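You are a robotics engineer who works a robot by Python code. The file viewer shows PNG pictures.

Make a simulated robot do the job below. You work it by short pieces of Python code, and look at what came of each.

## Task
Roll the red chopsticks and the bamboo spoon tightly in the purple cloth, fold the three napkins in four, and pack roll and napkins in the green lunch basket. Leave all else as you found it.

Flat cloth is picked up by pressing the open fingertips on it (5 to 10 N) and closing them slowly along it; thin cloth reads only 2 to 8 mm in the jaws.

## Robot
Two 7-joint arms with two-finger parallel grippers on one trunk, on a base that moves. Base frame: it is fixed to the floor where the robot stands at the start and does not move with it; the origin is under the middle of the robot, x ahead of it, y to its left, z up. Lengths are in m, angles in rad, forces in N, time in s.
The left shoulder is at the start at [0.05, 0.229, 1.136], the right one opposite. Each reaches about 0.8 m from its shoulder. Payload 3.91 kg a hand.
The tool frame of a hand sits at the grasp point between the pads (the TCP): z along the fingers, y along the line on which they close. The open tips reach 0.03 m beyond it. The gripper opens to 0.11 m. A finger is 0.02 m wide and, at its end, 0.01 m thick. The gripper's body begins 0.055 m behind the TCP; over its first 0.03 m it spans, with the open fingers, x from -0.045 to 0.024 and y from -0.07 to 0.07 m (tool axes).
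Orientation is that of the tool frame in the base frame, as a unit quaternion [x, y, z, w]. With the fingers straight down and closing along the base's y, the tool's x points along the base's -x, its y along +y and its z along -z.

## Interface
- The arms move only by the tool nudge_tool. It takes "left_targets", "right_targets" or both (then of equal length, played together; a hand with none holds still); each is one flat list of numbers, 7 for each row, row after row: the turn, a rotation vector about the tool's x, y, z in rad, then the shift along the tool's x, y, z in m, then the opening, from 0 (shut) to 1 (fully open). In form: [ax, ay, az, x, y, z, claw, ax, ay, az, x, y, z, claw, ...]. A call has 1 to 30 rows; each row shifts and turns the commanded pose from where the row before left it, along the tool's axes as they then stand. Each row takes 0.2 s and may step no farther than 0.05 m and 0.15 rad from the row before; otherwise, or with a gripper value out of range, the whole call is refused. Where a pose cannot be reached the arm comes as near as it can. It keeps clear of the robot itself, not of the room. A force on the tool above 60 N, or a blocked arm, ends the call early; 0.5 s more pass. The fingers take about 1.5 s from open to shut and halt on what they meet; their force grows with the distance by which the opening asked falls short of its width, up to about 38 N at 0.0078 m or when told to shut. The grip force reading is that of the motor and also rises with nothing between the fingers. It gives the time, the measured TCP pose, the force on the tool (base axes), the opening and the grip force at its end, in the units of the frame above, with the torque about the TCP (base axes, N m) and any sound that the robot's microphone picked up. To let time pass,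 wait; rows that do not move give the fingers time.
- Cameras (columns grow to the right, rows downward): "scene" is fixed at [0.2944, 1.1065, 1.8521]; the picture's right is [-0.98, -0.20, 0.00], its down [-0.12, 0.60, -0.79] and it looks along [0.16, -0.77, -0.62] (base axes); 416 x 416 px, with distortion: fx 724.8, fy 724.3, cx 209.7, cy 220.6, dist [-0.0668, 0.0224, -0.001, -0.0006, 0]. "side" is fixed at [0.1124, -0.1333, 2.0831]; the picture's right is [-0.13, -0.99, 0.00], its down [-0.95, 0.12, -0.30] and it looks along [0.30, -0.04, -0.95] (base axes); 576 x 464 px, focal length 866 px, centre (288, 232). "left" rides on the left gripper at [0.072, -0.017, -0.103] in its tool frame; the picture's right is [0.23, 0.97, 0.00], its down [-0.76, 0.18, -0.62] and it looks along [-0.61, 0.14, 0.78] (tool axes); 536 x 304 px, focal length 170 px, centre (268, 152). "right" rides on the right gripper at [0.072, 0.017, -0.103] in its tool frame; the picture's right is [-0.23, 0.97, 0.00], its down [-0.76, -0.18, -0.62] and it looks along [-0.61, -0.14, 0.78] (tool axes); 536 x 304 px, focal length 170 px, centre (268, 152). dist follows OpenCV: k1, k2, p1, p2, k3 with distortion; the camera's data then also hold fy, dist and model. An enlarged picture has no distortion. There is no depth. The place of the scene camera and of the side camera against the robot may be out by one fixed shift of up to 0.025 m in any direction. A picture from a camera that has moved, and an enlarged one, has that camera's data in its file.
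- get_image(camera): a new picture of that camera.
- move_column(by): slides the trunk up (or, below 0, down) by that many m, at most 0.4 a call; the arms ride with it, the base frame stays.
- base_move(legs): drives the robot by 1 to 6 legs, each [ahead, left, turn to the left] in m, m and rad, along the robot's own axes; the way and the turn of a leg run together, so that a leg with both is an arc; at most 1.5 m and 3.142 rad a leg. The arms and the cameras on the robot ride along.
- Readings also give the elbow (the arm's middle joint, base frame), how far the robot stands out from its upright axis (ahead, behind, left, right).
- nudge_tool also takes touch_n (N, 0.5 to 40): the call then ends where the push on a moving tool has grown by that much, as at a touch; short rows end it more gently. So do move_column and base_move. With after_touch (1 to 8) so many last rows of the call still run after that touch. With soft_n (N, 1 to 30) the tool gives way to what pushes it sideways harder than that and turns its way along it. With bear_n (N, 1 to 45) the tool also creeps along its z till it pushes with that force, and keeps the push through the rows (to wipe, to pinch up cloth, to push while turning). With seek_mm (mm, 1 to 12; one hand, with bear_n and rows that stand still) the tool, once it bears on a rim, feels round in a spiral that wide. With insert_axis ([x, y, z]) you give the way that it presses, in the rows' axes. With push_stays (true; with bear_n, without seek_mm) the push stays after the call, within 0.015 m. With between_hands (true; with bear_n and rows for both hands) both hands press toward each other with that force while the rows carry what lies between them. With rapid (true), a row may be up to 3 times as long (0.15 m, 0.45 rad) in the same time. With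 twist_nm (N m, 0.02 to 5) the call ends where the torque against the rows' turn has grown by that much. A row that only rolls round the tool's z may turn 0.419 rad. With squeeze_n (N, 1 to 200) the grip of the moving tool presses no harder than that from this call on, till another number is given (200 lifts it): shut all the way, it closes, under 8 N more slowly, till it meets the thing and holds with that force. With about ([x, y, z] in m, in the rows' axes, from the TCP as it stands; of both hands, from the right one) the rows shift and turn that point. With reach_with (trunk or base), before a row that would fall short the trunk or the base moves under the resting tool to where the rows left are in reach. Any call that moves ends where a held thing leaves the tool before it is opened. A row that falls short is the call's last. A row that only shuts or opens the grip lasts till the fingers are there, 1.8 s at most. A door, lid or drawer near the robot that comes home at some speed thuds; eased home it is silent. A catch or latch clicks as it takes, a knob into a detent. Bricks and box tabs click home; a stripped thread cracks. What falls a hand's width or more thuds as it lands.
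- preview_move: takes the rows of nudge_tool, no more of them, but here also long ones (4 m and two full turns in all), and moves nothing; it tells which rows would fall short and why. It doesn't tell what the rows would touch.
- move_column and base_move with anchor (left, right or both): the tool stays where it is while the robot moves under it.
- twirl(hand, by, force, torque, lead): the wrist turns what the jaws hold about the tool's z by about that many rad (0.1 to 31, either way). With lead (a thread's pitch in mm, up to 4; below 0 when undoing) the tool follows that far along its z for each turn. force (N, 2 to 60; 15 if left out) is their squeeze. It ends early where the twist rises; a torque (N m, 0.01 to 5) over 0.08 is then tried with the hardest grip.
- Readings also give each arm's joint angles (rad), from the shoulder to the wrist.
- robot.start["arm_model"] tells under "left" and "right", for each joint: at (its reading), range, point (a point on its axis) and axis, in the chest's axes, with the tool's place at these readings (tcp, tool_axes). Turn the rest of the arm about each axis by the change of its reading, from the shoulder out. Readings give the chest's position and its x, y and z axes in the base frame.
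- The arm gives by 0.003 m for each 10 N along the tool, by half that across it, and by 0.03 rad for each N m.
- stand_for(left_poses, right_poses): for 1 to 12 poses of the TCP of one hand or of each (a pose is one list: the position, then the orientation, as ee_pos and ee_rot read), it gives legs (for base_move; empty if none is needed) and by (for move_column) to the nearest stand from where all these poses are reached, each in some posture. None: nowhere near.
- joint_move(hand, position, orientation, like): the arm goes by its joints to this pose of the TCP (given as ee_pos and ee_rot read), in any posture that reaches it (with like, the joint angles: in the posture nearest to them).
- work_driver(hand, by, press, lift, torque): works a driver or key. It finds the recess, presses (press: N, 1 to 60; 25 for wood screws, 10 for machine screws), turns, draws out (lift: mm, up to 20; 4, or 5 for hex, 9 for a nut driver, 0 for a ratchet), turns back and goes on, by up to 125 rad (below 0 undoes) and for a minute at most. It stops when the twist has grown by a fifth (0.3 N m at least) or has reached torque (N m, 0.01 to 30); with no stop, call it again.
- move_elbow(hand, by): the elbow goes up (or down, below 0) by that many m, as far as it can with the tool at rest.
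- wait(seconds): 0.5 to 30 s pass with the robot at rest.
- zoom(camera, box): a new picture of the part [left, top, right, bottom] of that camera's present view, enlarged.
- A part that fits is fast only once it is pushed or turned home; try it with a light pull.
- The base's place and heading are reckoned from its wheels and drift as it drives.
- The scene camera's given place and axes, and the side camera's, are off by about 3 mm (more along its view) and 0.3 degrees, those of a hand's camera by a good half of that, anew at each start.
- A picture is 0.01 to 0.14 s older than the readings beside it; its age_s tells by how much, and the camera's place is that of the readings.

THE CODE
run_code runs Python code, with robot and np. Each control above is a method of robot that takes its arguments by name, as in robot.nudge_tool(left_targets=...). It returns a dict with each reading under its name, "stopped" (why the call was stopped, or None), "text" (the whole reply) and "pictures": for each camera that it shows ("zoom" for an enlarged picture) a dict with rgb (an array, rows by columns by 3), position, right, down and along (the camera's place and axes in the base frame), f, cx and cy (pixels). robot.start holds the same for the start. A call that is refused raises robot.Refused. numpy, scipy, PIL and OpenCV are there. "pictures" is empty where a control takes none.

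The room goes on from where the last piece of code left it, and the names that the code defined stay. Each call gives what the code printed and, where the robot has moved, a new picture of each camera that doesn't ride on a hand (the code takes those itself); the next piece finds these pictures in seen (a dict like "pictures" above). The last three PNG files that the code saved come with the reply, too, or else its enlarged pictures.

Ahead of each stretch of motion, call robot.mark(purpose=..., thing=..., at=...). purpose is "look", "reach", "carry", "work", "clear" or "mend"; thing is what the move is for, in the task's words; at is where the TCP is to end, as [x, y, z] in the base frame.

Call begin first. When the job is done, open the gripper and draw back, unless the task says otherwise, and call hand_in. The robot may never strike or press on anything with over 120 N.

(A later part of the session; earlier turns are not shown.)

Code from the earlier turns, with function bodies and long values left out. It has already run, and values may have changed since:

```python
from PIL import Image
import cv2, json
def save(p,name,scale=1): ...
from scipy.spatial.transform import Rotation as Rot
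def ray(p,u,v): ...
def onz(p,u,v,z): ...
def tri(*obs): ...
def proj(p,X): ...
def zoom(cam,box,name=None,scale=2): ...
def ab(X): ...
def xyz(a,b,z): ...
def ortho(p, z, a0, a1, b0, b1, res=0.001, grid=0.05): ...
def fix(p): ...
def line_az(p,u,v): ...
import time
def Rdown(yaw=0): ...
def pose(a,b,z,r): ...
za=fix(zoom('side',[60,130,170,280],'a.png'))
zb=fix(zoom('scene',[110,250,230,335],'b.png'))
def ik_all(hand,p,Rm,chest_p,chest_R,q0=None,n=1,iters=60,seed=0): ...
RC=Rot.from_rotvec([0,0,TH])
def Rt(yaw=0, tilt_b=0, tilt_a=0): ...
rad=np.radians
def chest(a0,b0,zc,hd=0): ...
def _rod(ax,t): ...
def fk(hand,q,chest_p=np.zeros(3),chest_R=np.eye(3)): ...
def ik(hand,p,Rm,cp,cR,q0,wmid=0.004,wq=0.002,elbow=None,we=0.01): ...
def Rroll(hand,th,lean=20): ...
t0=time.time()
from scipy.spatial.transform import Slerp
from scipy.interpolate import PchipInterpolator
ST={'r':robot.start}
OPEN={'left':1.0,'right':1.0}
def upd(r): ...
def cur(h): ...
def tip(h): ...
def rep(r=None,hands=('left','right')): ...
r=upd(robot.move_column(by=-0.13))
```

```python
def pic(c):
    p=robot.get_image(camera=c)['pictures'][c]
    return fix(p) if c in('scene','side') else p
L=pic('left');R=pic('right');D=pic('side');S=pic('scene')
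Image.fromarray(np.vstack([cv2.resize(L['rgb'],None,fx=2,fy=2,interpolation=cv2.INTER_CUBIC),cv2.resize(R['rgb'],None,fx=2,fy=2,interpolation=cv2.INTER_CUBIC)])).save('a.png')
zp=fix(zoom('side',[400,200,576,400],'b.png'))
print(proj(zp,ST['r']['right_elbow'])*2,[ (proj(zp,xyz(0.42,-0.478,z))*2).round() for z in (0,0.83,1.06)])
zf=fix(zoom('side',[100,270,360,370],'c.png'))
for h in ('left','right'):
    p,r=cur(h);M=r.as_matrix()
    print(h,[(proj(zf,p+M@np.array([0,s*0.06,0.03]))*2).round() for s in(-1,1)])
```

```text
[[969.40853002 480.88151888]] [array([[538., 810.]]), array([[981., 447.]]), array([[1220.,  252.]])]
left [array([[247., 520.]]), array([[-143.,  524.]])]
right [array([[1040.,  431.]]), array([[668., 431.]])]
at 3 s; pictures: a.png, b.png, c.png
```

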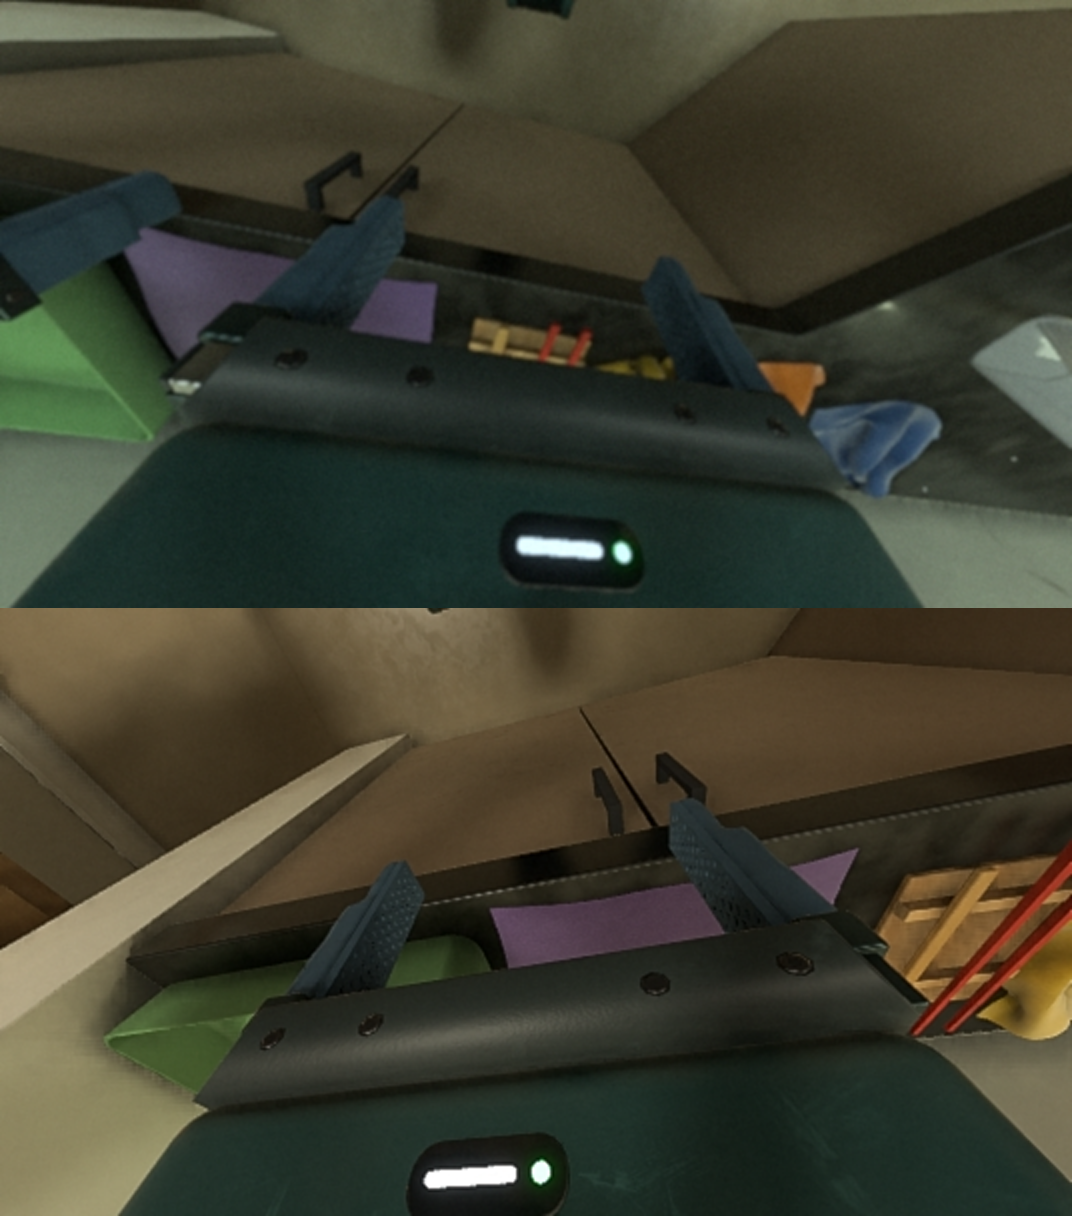

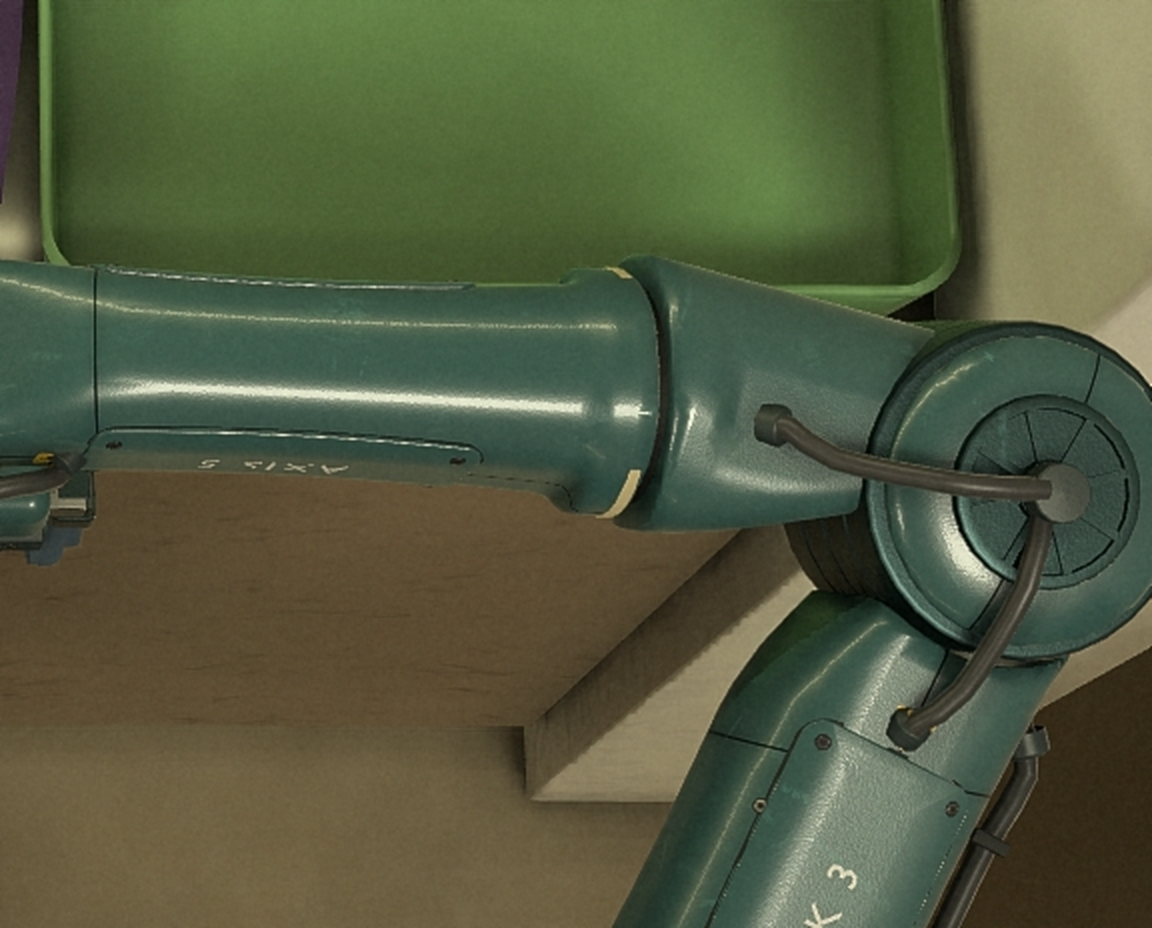

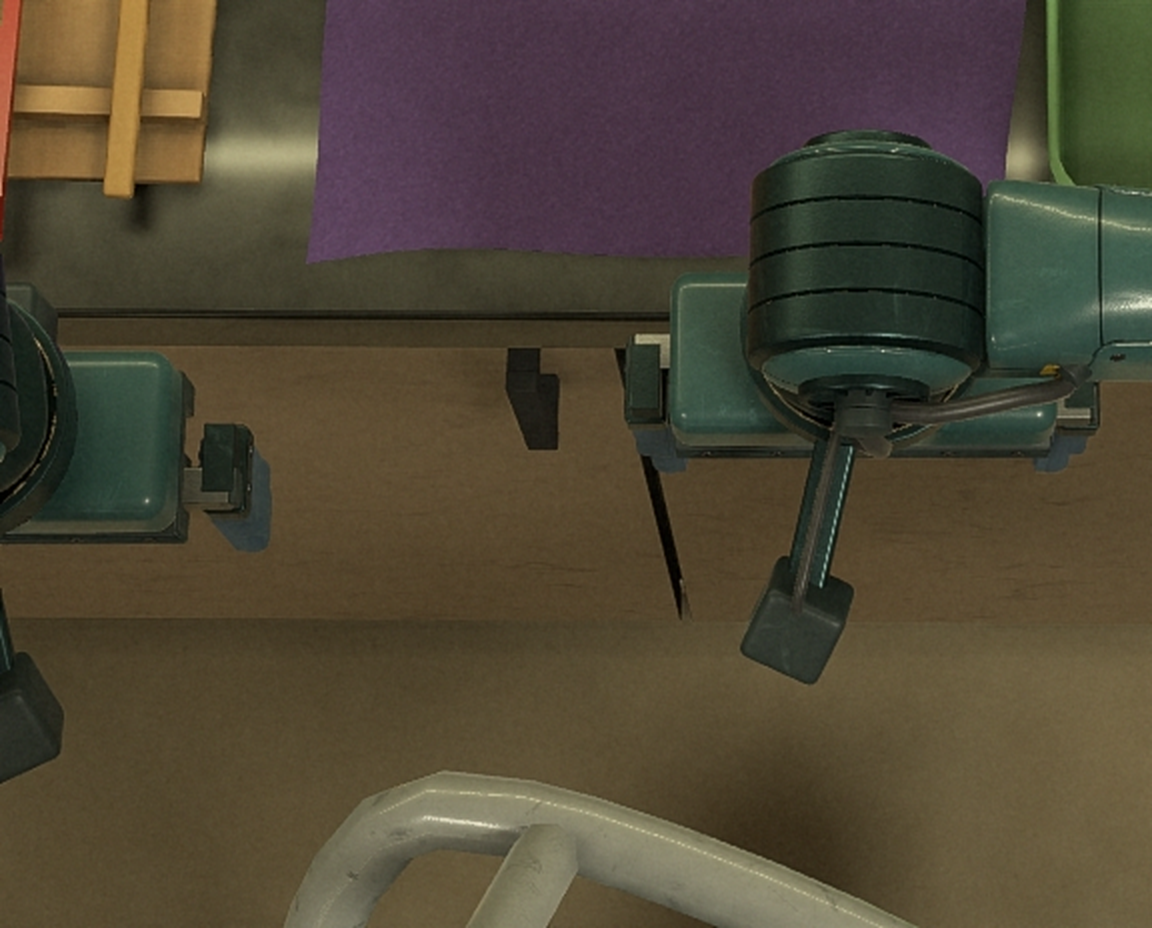

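```python
def W(a,b,z,r,w=None,n=None):
    """waypoint: fingertip midpoint in counter axes, orientation, opening in m"""
    return dict(t=xyz(a,b,z),r=r,w=w,n=n)
def path(h,wps,dl=0.03,dr=0.13,ease=True,start=None,N=None):
    p0,r0=start or cur(h)
    T=[p0+0.03*r0.as_matrix()[:,2]]+[w['t'] for w in wps];Rs=[r0]+[w['r'] for w in wps]
    Ws=[OPEN[h]*0.11]
    for w in wps:Ws.append(Ws[-1] if w['w'] is None else w['w'])
    s=[0]
    for i in range(1,len(T)):
        n=wps[i-1]['n'] or max(np.linalg.norm(T[i]-T[i-1])/dl,(Rs[i]*Rs[i-1].inv()).magnitude()/dr,0.3)
        s.append(s[-1]+n)
    s=np.array(s);tot=s[-1]
    if N is None:N=int(np.ceil(tot+(1.6 if ease else -1e-6)))
    u=np.arange(1,N+1)/N
    if ease and N>3:
        k=min(0.3,1.6/N);v=1/(1-k)
        u=np.where(u<k,v*u*u/(2*k),np.where(u>1-k,1-v*(1-u)**2/(2*k),v*(u-k/2)))
    u=np.clip(u*tot,0,tot)
    Tp=PchipInterpolator(s,np.array(T))(u) if len(T)>2 else np.array([np.interp(u,s,np.array(T)[:,i]) for i in range(3)]).T
    Rp=Slerp(s,Rot.concatenate(Rs))(u);Wp=np.interp(u,s,Ws)
    return [(Tp[i]-0.03*Rp[i].as_matrix()[:,2],Rp[i],Wp[i]) for i in range(N)]
def rows_of(h,ps,start=None):
    p,r=start or cur(h);out=[]
    for q,s,w in ps:
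        out+=list((r.inv()*s).as_rotvec())+list(r.inv().apply(q-p))+[float(np.clip(w/0.11,0,1))];p,r=q,s
    return [float(x) for x in out]
def plan(left=None,right=None,hold=0,**k):
    ps={h:path(h,w,**k) for h,w in(('left',left),('right',right)) if w}
    if len(ps)==2 and len(ps['left'])!=len(ps['right']):
        N=max(len(v) for v in ps.values());k=dict(k,N=N)
        ps={h:path(h,w,**k) for h,w in(('left',left),('right',right))}
    for h in ps:ps[h]+= [ps[h][-1]]*hold
    return ps
def prev(ps):
    r=robot.preview_move(**{h+'_targets':rows_of(h,v) for h,v in ps.items()});print('preview',[len(v) for v in ps.values()],r['text']);return r
def run(ps,quiet=False,**kw):
    n=len(next(iter(ps.values())));rows={h:rows_of(h,v) for h,v in ps.items()}
    for i in range(0,n,30):
        r=upd(robot.nudge_tool(**{h+'_targets':v[7*i:7*i+210] for h,v in rows.items()},**kw))
        if r['stopped']:break
    for h in ps:OPEN[h]=ps[h][-1][2]/0.11
    if not quiet:rep(r,tuple(ps))
    return r
def grip(left=None,right=None,n=1,**kw):
    t={h+'_targets':[0,0,0,0,0,0,w/0.11]*n for h,w in(('left',left),('right',right)) if w is not None}
    r=upd(robot.nudge_tool(**t,**kw))
    for h,w in(('left',left),('right',right)):
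        if w is not None:OPEN[h]=w/0.11
    rep(r,[k.split('_')[0] for k in t]);return r
def mark(purpose,thing,a,b,z): robot.mark(purpose=purpose,thing=thing,at=[round(float(x),4) for x in xyz(a,b,z)])
rc=Rt(-0.029)
ps=plan(left=[W(0.45,0.165,0.92,Rt(-0.015),0.07),W(0.548,0.192,0.875,rc,0.05)])
prev(ps)
mark('reach','red chopsticks',0.548,0.192,0.868)
run(ps)
L=pic('left');save(L,'a.png',2)
zl=zoom('left',[170,60,370,200],'b.png')
```

```text
preview [9] every row is in reach
t 5.8 stopped: None
  left tip [0.5483 0.1926 0.8739] x [-1.    0.03  0.  ] z [-0.  0. -1.] w 0.0515 gf 0.0 F [0.1, -0.4, -0.1] 
      q [1.76, 0.73, -1.57, 1.52, -1.44, 1.71, -2.37] elbow [0.33 0.39 1.05]
   ["left joints allow a turn about the tool's z of: [0.524, -5.411]"]
at 6 s; pictures: scene, side, a.png, b.png
```

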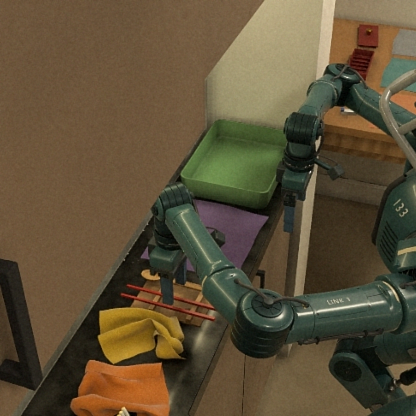

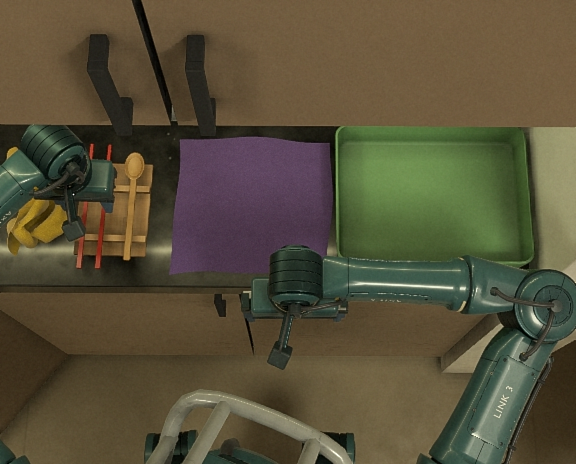

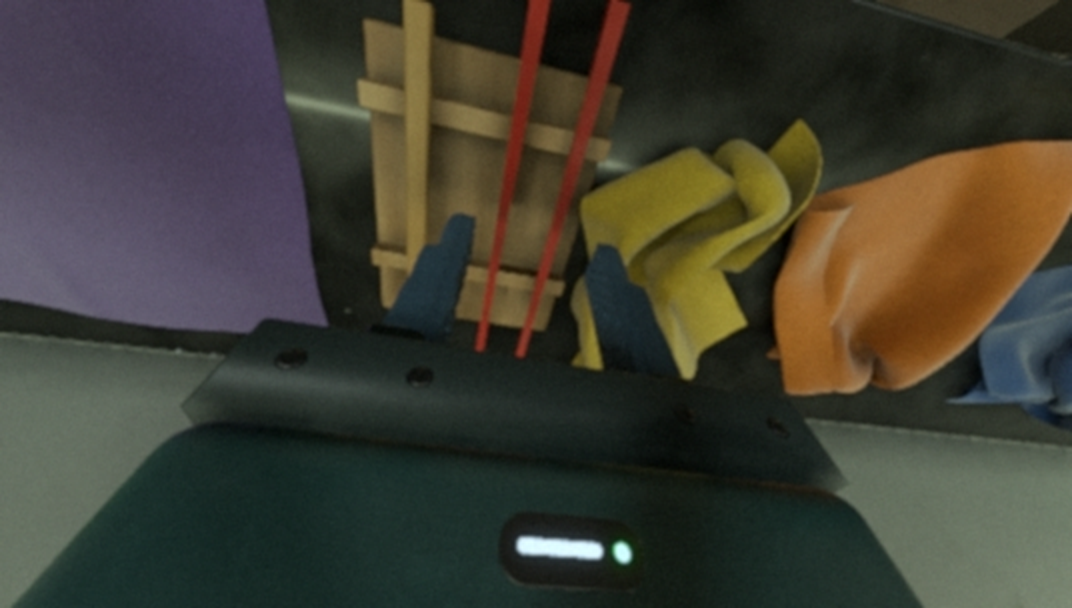

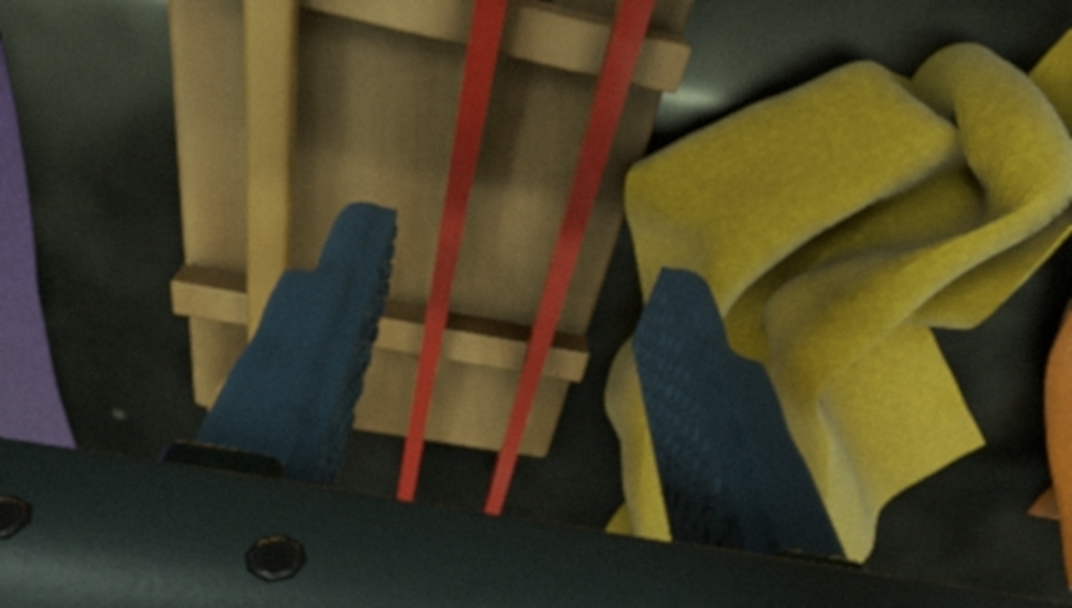

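```python
for nm,uv in dict(c1a=(632,10),c1b=(494,505),c2a=(490,10),c2b=(406,495),spa=(273,10),spb=(267,240)).items():
    print(nm,ab(onz(zl,uv[0]/2,uv[1]/2,0.846)).round(4))
# plate corners: hand camera against both fixed ones
for nm,(l_,a_,b_) in dict(nl=((623,88),(319,770),(627,655)),fl=((545,331),(380,202),(141,515)),nr=((364,19),(765,783),(750,395))).items():
    print(nm,'fixed',ab(tri((za,a_[0]/2,a_[1]/2),(zb,b_[0]/2,b_[1]/2))[0]).round(4),'hand+side',[ab(x) .round(4) if i==0 else x for i,x in enumerate(tri((za,a_[0]/2,a_[1]/2),(L,l_[0]/2,l_[1]/2)))],'hand+scene',ab(tri((zb,b_[0]/2,b_[1]/2),(L,l_[0]/2,l_[1]/2))[0]).round(4),'hand@.830',ab(onz(L,l_[0]/2,l_[1]/2,0.830)).round(4))
p,r=cur('left');M=r.as_matrix()
print([(proj(zl,p+M@np.array([x,s*0.02575,0.03]))*2).round() for s in(-1,1) for x in (0.006,-0.006)])
zs2=fix(zoom('scene',[120,250,220,330],'a.png'))
print([(proj(zs2,p+M@np.array([x,s*0.031,0.03]))*2).round() for s in(-1,1) for x in (0.006,-0.006)])
zl2=zoom('left',[370,50,536,230],'b.png')
```

```text
c1a [0.5011 0.2045 0.846 ]
c1b [0.6456 0.2018 0.846 ]
c2a [0.5066 0.177  0.846 ]
c2b [0.6465 0.174  0.846 ]
spa [0.515  0.1351 0.846 ]
spb [0.5659 0.133  0.846 ]
nl fixed [0.4841 0.2215 0.8281] hand+side [array([0.4864, 0.2218, 0.825 ]), [0.0007, 0.0007]] hand+scene [0.4849 0.2204 0.8263] hand@.830 [0.4862 0.2199 0.83  ]
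fl fixed [0.6338 0.2165 0.8305] hand+side [array([0.6322, 0.2158, 0.8352]), [0.0004, 0.0004]] hand+scene [0.6339 0.2172 0.8321] hand@.830 [0.6371 0.2175 0.83  ]
nr fixed [0.4819 0.112  0.83  ] hand+side [array([0.4829, 0.1112, 0.8314]), [0.0016, 0.0016]] hand+scene [0.484  0.108  0.8258] hand@.830 [0.4844 0.1099 0.83  ]
[array([[405., 224.]]), array([[397., 277.]]), array([[655., 277.]]), array([[637., 325.]])]
[array([[519., 360.]]), array([[472., 348.]]), array([[418., 531.]]), array([[371., 518.]])]
at 6 s; pictures: a.png, b.png
```

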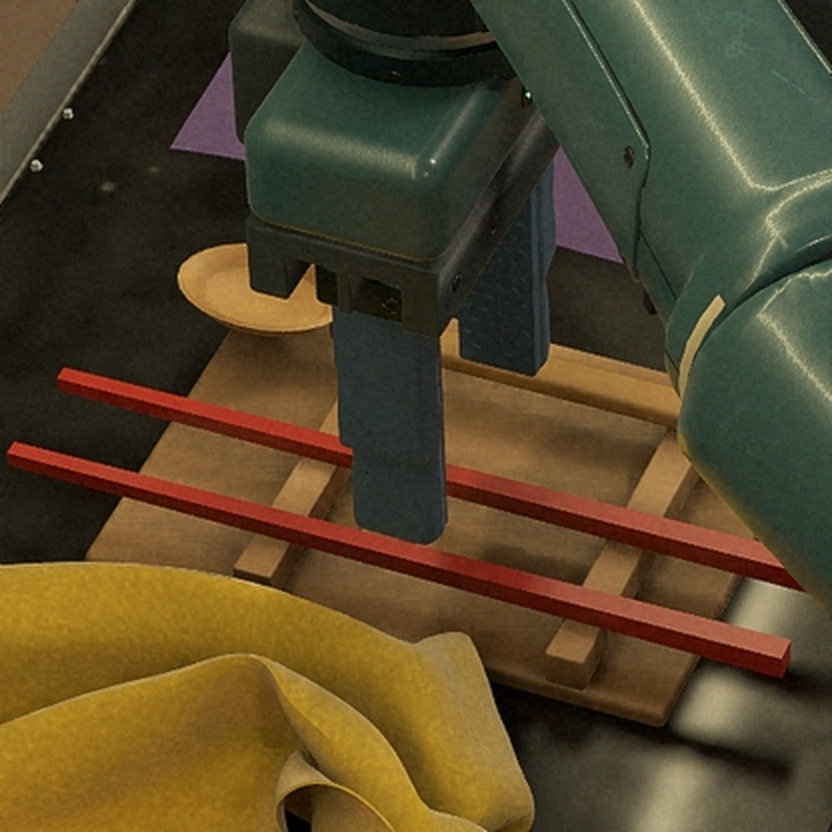

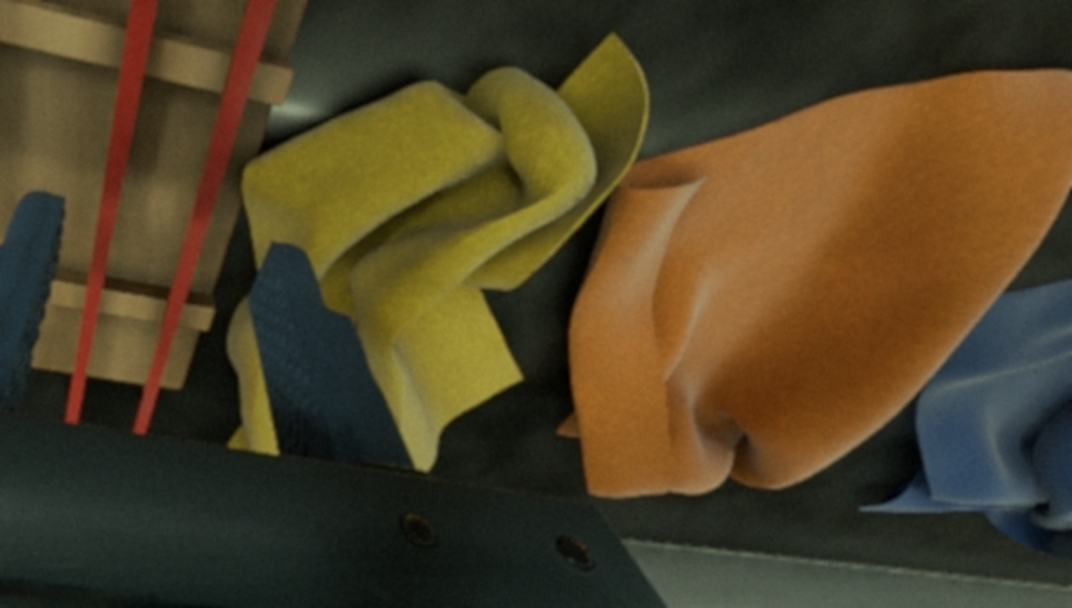

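```python
mark('reach','red chopsticks',0.548,0.1905,0.868)
run(plan(left=[W(0.548,0.1905,0.86,rc,0.044),W(0.548,0.1905,0.838,rc,0.044)],dl=0.015))
grip(left=0.0,squeeze_n=12)
zl=zoom('left',[170,0,370,200],'a.png')
zs2=fix(zoom('scene',[110,250,230,335],'b.png'))
```

```text
t 7.1 stopped: None
  left tip [0.5482 0.1901 0.8377] x [-1.    0.03 -0.  ] z [ 0.   -0.01 -1.  ] w 0.0444 gf 0.1 F [0.1, -0.2, -0.2] 
      q [1.72, 0.74, -1.62, 1.56, -1.46, 1.62, -2.36] elbow [0.33 0.39 1.04]
   ["left joints allow a turn about the tool's z of: [0.524, -5.411]"]
t 12.3 stopped: None
  left tip [0.5482 0.19   0.8377] x [-1.    0.03 -0.  ] z [ 0.   -0.01 -1.  ] w 0.0099 gf 12.8 F [0.3, -0.1, -0.2] 
      q [1.71, 0.74, -1.62, 1.56, -1.46, 1.62, -2.36] elbow [0.33 0.39 1.04]
   ["left joints allow a turn about the tool's z of: [0.524, -5.411]"]
at 13 s; pictures: scene, side, a.png, b.png
```

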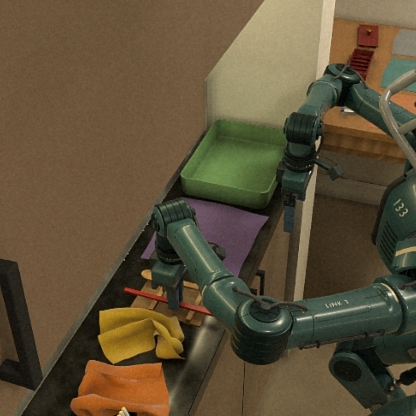

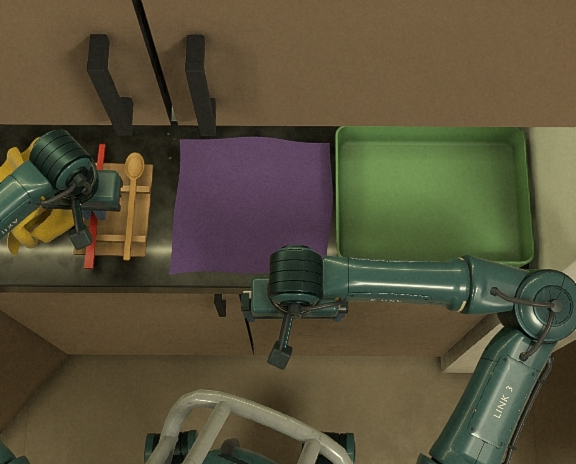

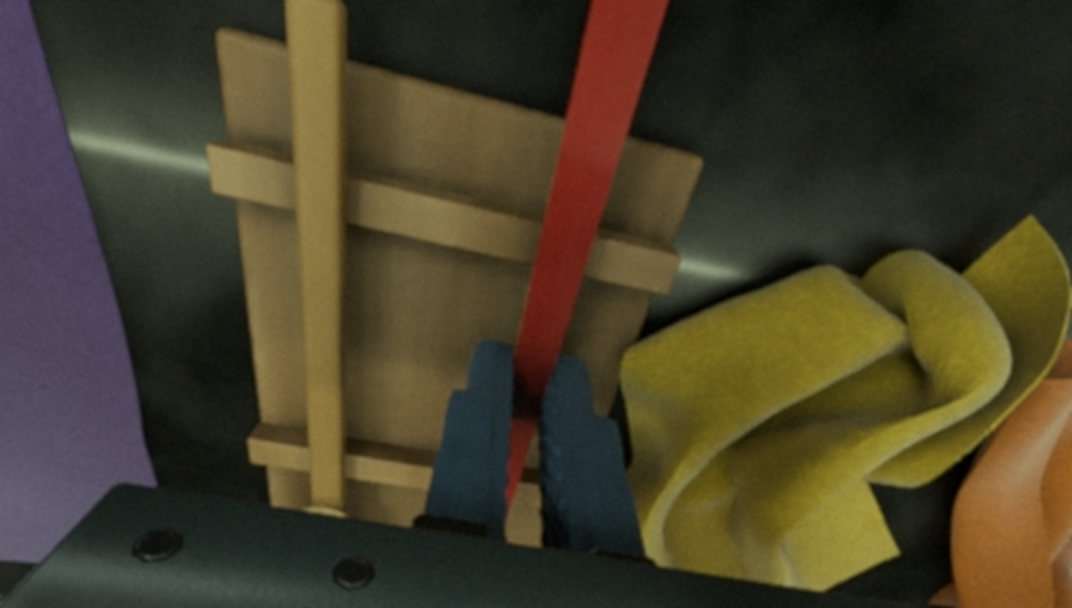

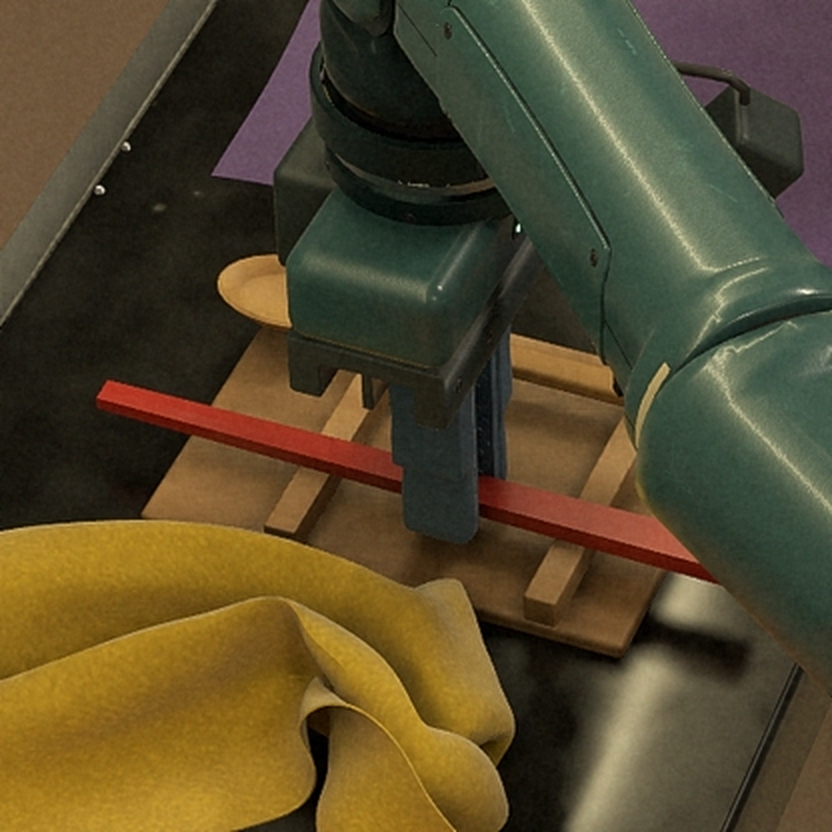

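```python
rp=Rt(np.pi/2)
ps=plan(left=[W(0.548,0.187,0.87,rc),W(0.545,0.12,0.895,Rt(0.45)),W(0.535,-0.02,0.885,Rt(1.35)),W(0.529,-0.055,0.858,rp),W(0.529,-0.057,0.836,rp)])
pr=prev(ps)
if 'every row is in reach' in pr['text']:
    mark('carry','red chopsticks',0.529,-0.057,0.858)
    run(ps)
    run(plan(left=[W(0.529,-0.057,0.818,rp)],dl=0.003,ease=False),touch_n=2.0)
    zl=zoom('left',[100,0,436,200],'a.png')
    R=pic('right');save(R,'b.png',2)
```

```text
preview [16] every row is in reach
t 18.9 stopped: None
  left tip [ 0.5293 -0.0572  0.8353] x [ 0.01 -1.   -0.  ] z [-0.  0. -1.] w 0.0099 gf 12.6 F [-0.1, -0.3, -0.1] 
      q [1.75, 0.09, -1.68, 1.27, -1.37, 1.54, -0.4] elbow [0.39 0.21 1.06]
   ["left joints allow a turn about the tool's z of: [2.618, -3.491]"]
t 20.5 stopped: stopped in row 5 (left hand): the force on the tool changed by as much as was asked; the commanded pose now lies on the row's line, as far along as the tool got
  left tip [ 0.5297 -0.0576  0.8259] x [ 0. -1. -0.] z [-0.  0. -1.] w 0.0099 gf 12.0 F [0.1, 0.1, 0.5] 
      q [1.74, 0.09, -1.69, 1.28, -1.38, 1.53, -0.4] elbow [0.39 0.21 1.06]
   ["left joints allow a turn about the tool's z of: [2.618, -3.491]", "stopped in row 5 (left hand): the force on the tool changed by as much as was asked; the commanded pose now lies on the row's line, as far along as the tool got"]
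at 20 s; pictures: scene, side, a.png, b.png
```

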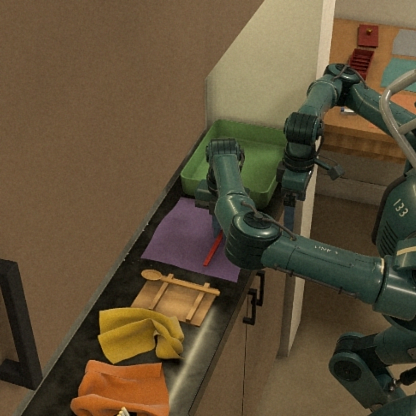

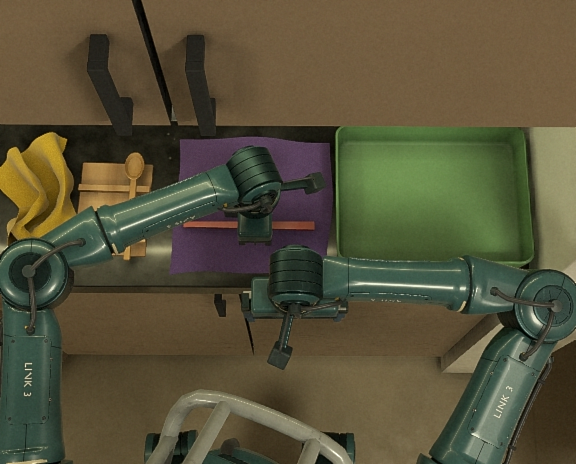

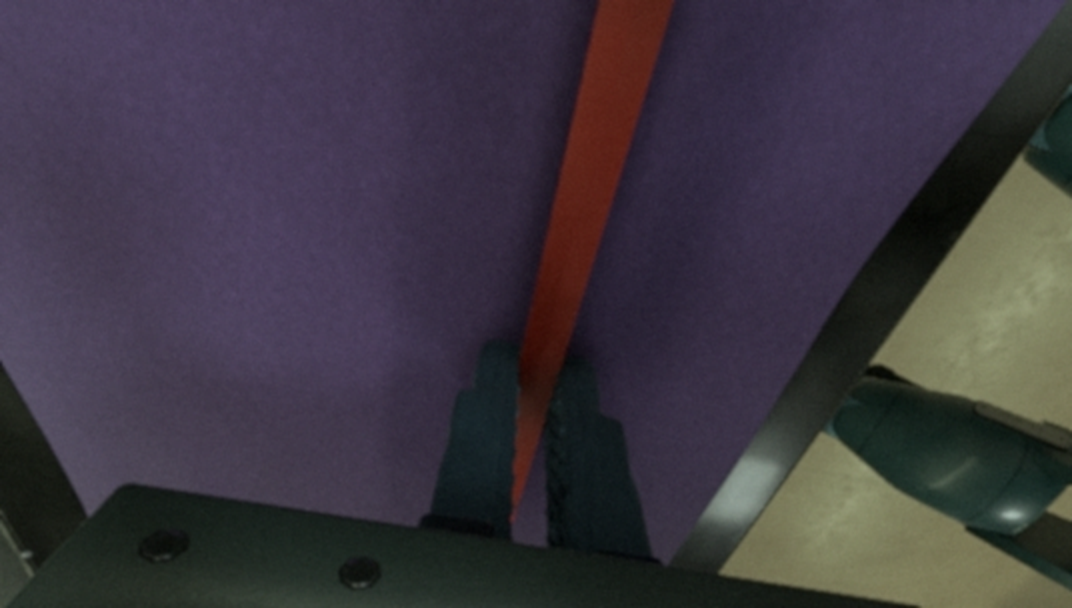

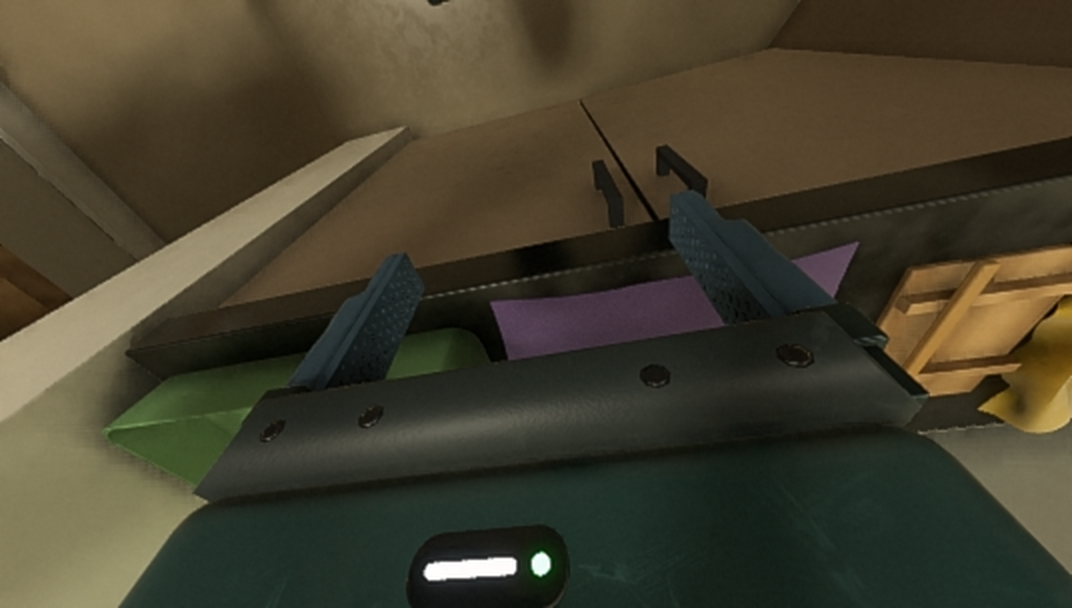

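```python
mark('clear','red chopsticks',0.529,-0.057,0.89)
run(plan(left=[W(0.5297,-0.0576,0.827,rp,0.012,n=1),W(0.5297,-0.0576,0.827,rp,0.024,n=2)],ease=False),quiet=True)
mark('reach','bamboo spoon',0.56,0.1337,0.869)
rs=Rt(-0.03)
ps=plan(left=[W(0.5297,-0.056,0.858,rp,0.024),W(0.538,-0.01,0.885,Rt(1.25),0.028),W(0.555,0.11,0.885,Rt(0.25),0.03),W(0.56,0.1337,0.862,rs,0.03),W(0.56,0.1337,0.839,rs,0.03,n=1.5)])
run(ps)
zl=zoom('left',[170,0,370,200],'a.png')
zd=fix(zoom('side',[160,130,350,283],'b.png'))
```

```text
t 25.1 stopped: None
  left tip [0.5605 0.1337 0.8388] x [-1.    0.03  0.  ] z [-0.  0. -1.] w 0.0286 gf 0.0 F [0.1, 0.1, -0.1] 
      q [1.69, 0.58, -1.58, 1.47, -1.48, 1.64, -2.29] elbow [0.36 0.35 1.04]
   ["left joints allow a turn about the tool's z of: [0.698, -5.236]"]
at 25 s; pictures: scene, side, a.png, b.png
```

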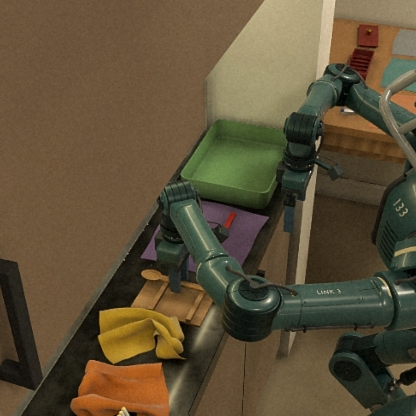

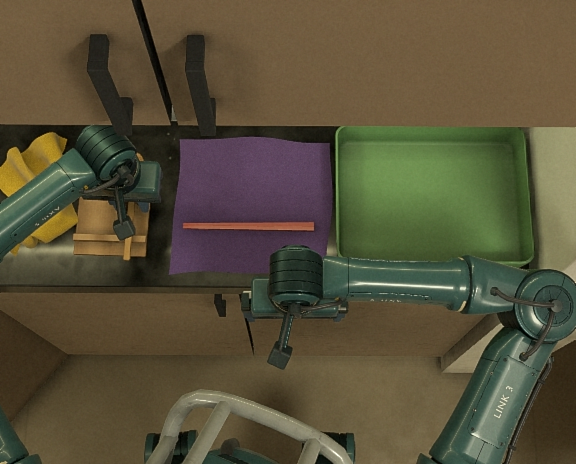

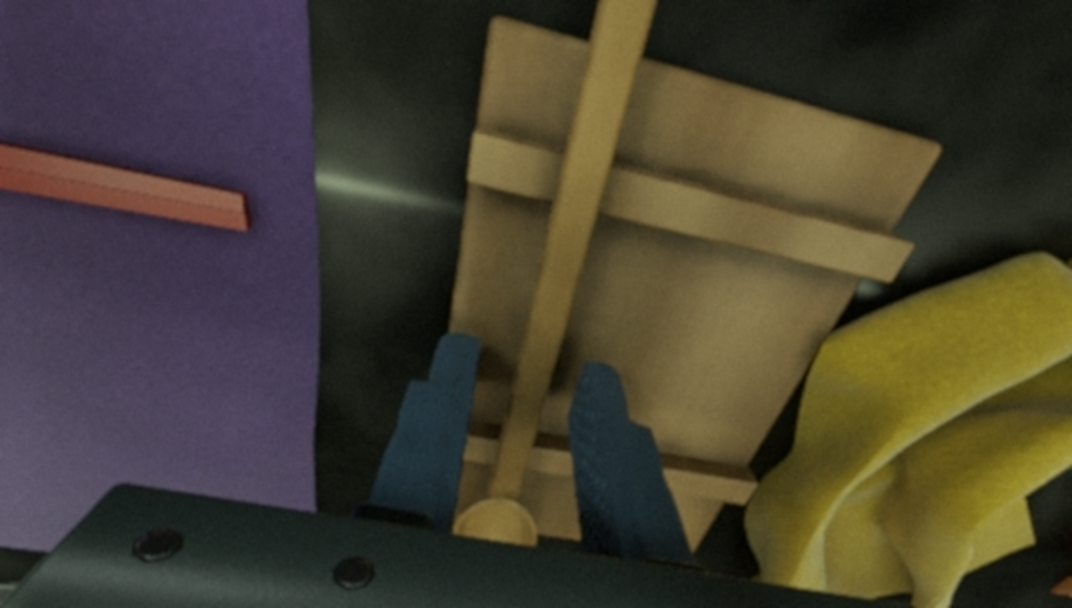

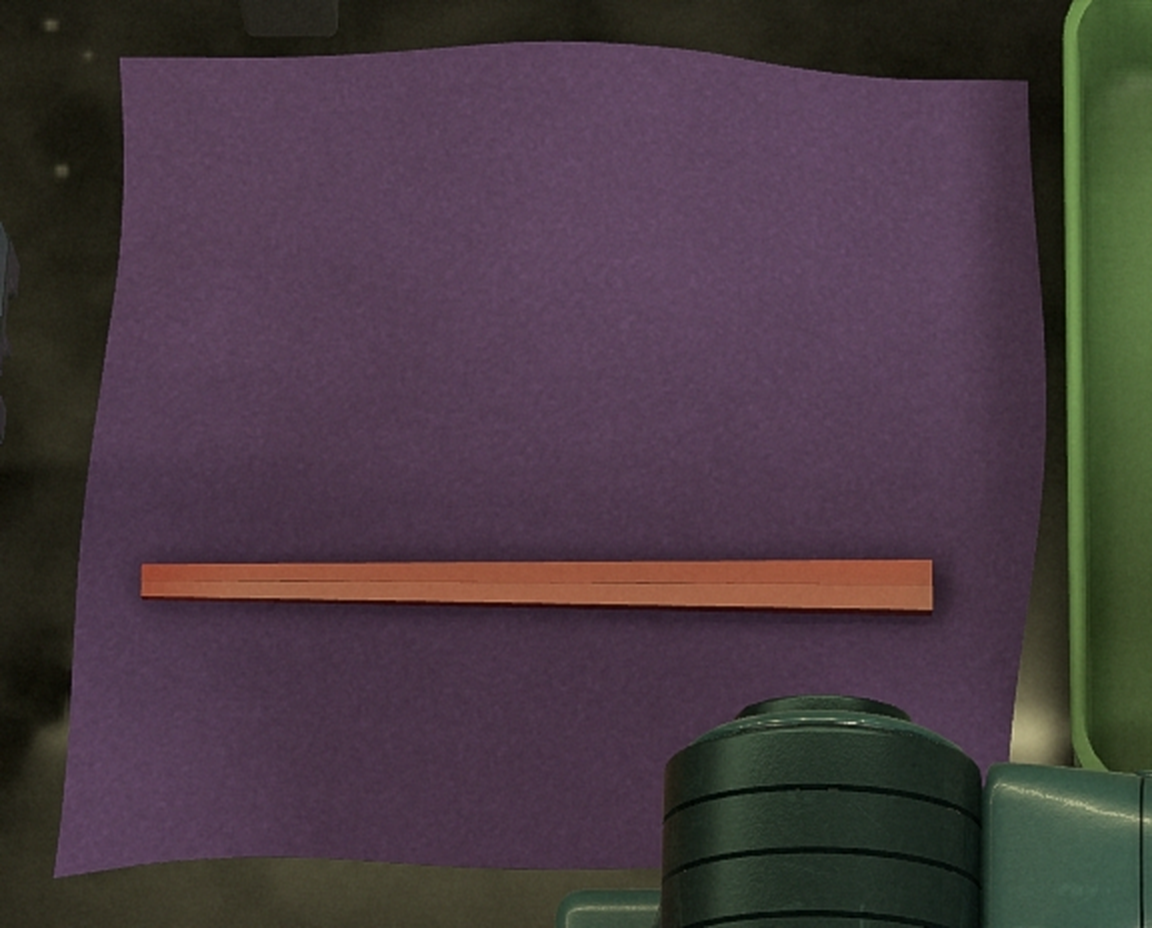

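```python
print('pair',[ab(onz(zd,u/2,v/2,0.832)).round(4) for u,v in [(142,580),(933,585)]])
grip(left=0.0,squeeze_n=12)
mark('carry','bamboo spoon',0.5295,-0.026,0.862)
run(plan(left=[W(0.56,0.131,0.868,rs),W(0.552,0.085,0.885,Rt(0.45)),W(0.534,-0.005,0.875,Rt(1.35)),W(0.5293,-0.025,0.856,rp),W(0.5293,-0.026,0.839,rp)]))
zd2=fix(zoom('side',[160,130,350,283],'b.png'))
zl=zoom('left',[170,0,370,200],'a.png')
```

```text
pair [array([0.5302, 0.0562, 0.832 ]), array([ 0.5289, -0.143 ,  0.832 ])]
t 26.9 stopped: None
  left tip [0.5605 0.1337 0.8385] x [-1.    0.03  0.  ] z [-0.  0. -1.] w 0.0092 gf 15.8 F [0.2, 0.1, -0.1] 
      q [1.69, 0.58, -1.58, 1.47, -1.48, 1.64, -2.29] elbow [0.36 0.35 1.04]
   ["left joints allow a turn about the tool's z of: [0.698, -5.236]"]
t 30.5 stopped: None
  left tip [ 0.5291 -0.0257  0.8395] x [-0. -1.  0.] z [-0. -0. -1.] w 0.0092 gf 15.3 F [-0.2, 0.2, 0.0] 
      q [1.76, 0.2, -1.66, 1.36, -1.38, 1.55, -0.42] elbow [0.39 0.24 1.06]
   ["left joints allow a turn about the tool's z of: [2.443, -3.491]"]
at 31 s; pictures: scene, side, b.png, a.png
```

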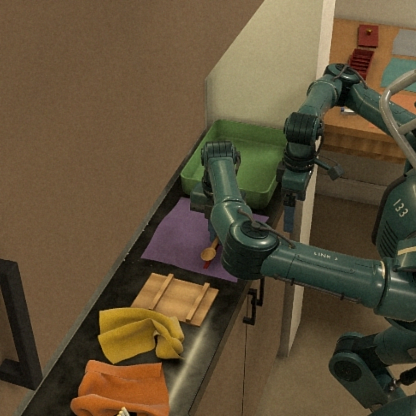

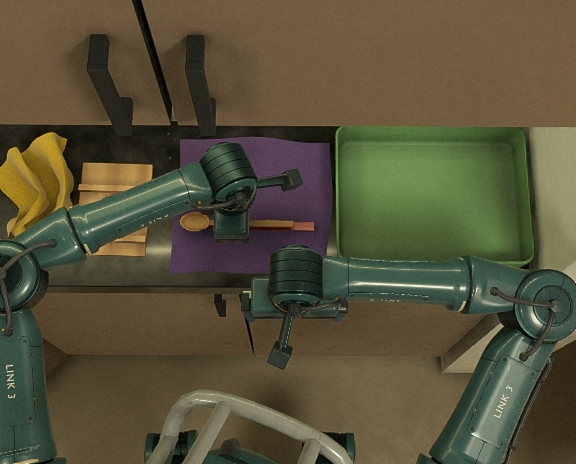

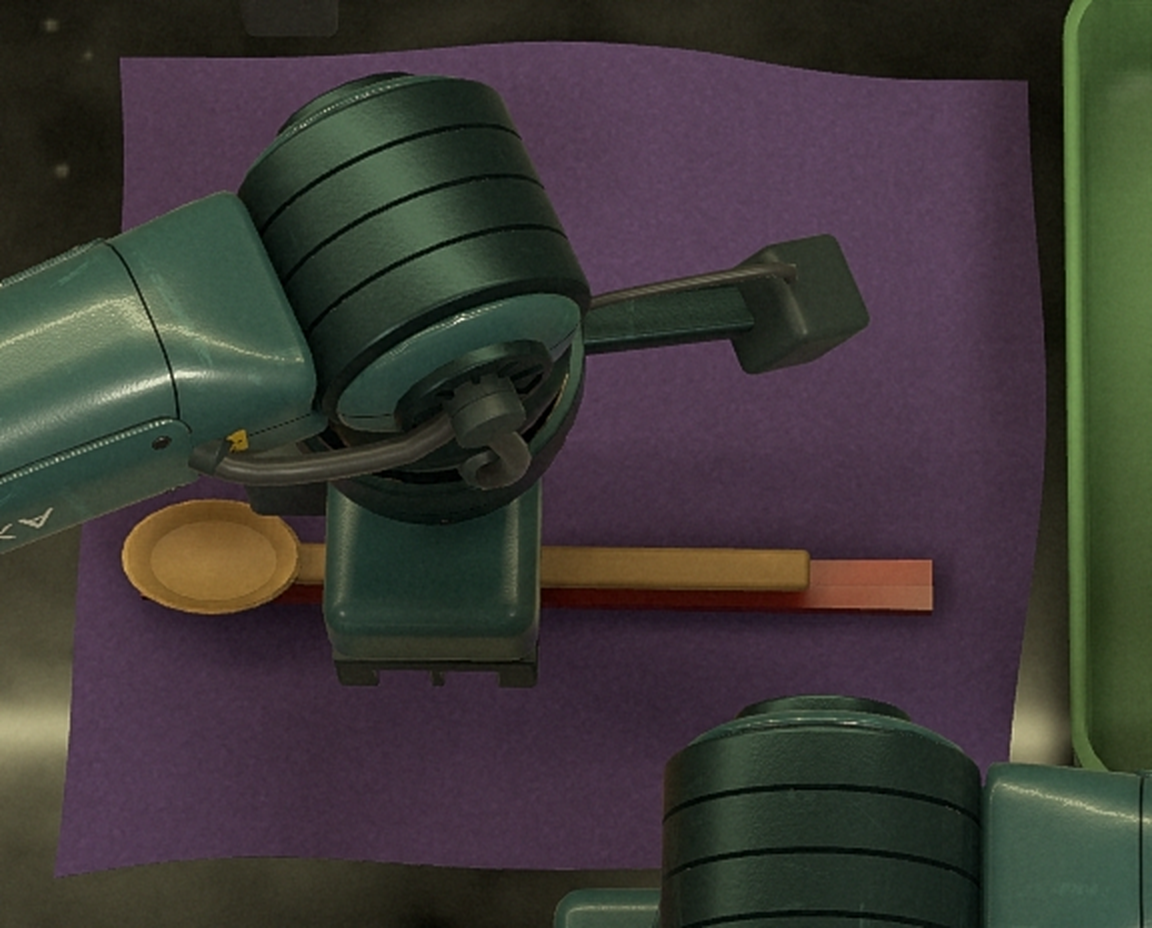

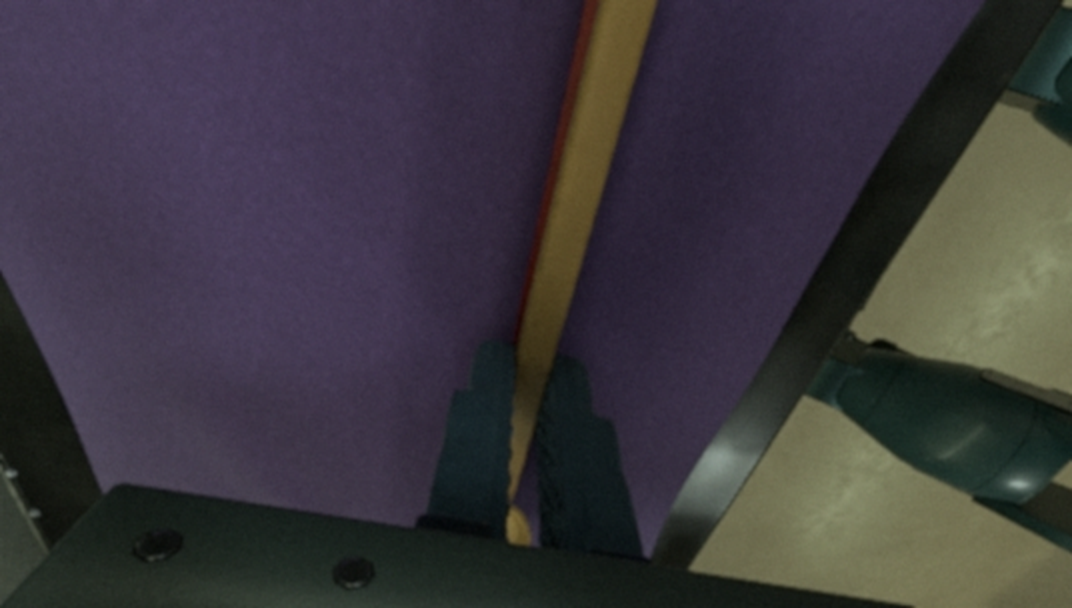

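```python
run(plan(left=[W(0.5293,-0.028,0.835,rp),W(0.5293,-0.028,0.8305,rp)],dl=0.003,ease=False),touch_n=1.5)
t=tip('left')
mark('clear','bamboo spoon',t[0],t[1],t[2]+0.03)
grip(left=0.024,n=3)
zd2=fix(zoom('side',[160,130,350,283],'b.png'))
zs2=fix(zoom('scene',[160,200,260,290],'a.png'))
```

```text
t 31.7 stopped: None
  left tip [ 0.5294 -0.0287  0.831 ] x [-0. -1.  0.] z [ 0.01 -0.   -1.  ] w 0.0092 gf 16.0 F [0.4, -0.1, -0.1] 
      q [1.74, 0.19, -1.68, 1.37, -1.39, 1.53, -0.41] elbow [0.39 0.24 1.06]
   ["left joints allow a turn about the tool's z of: [2.443, -3.491]"]
t 32.7 stopped: None
  left tip [ 0.5294 -0.0287  0.8309] x [-0. -1.  0.] z [ 0.01 -0.   -1.  ] w 0.0242 gf 0.0 F [0.1, -0.1, -0.1] 
      q [1.74, 0.19, -1.68, 1.37, -1.39, 1.53, -0.41] elbow [0.39 0.24 1.06]
   ["left joints allow a turn about the tool's z of: [2.443, -3.491]"]
at 33 s; pictures: scene, side, b.png, a.png
```

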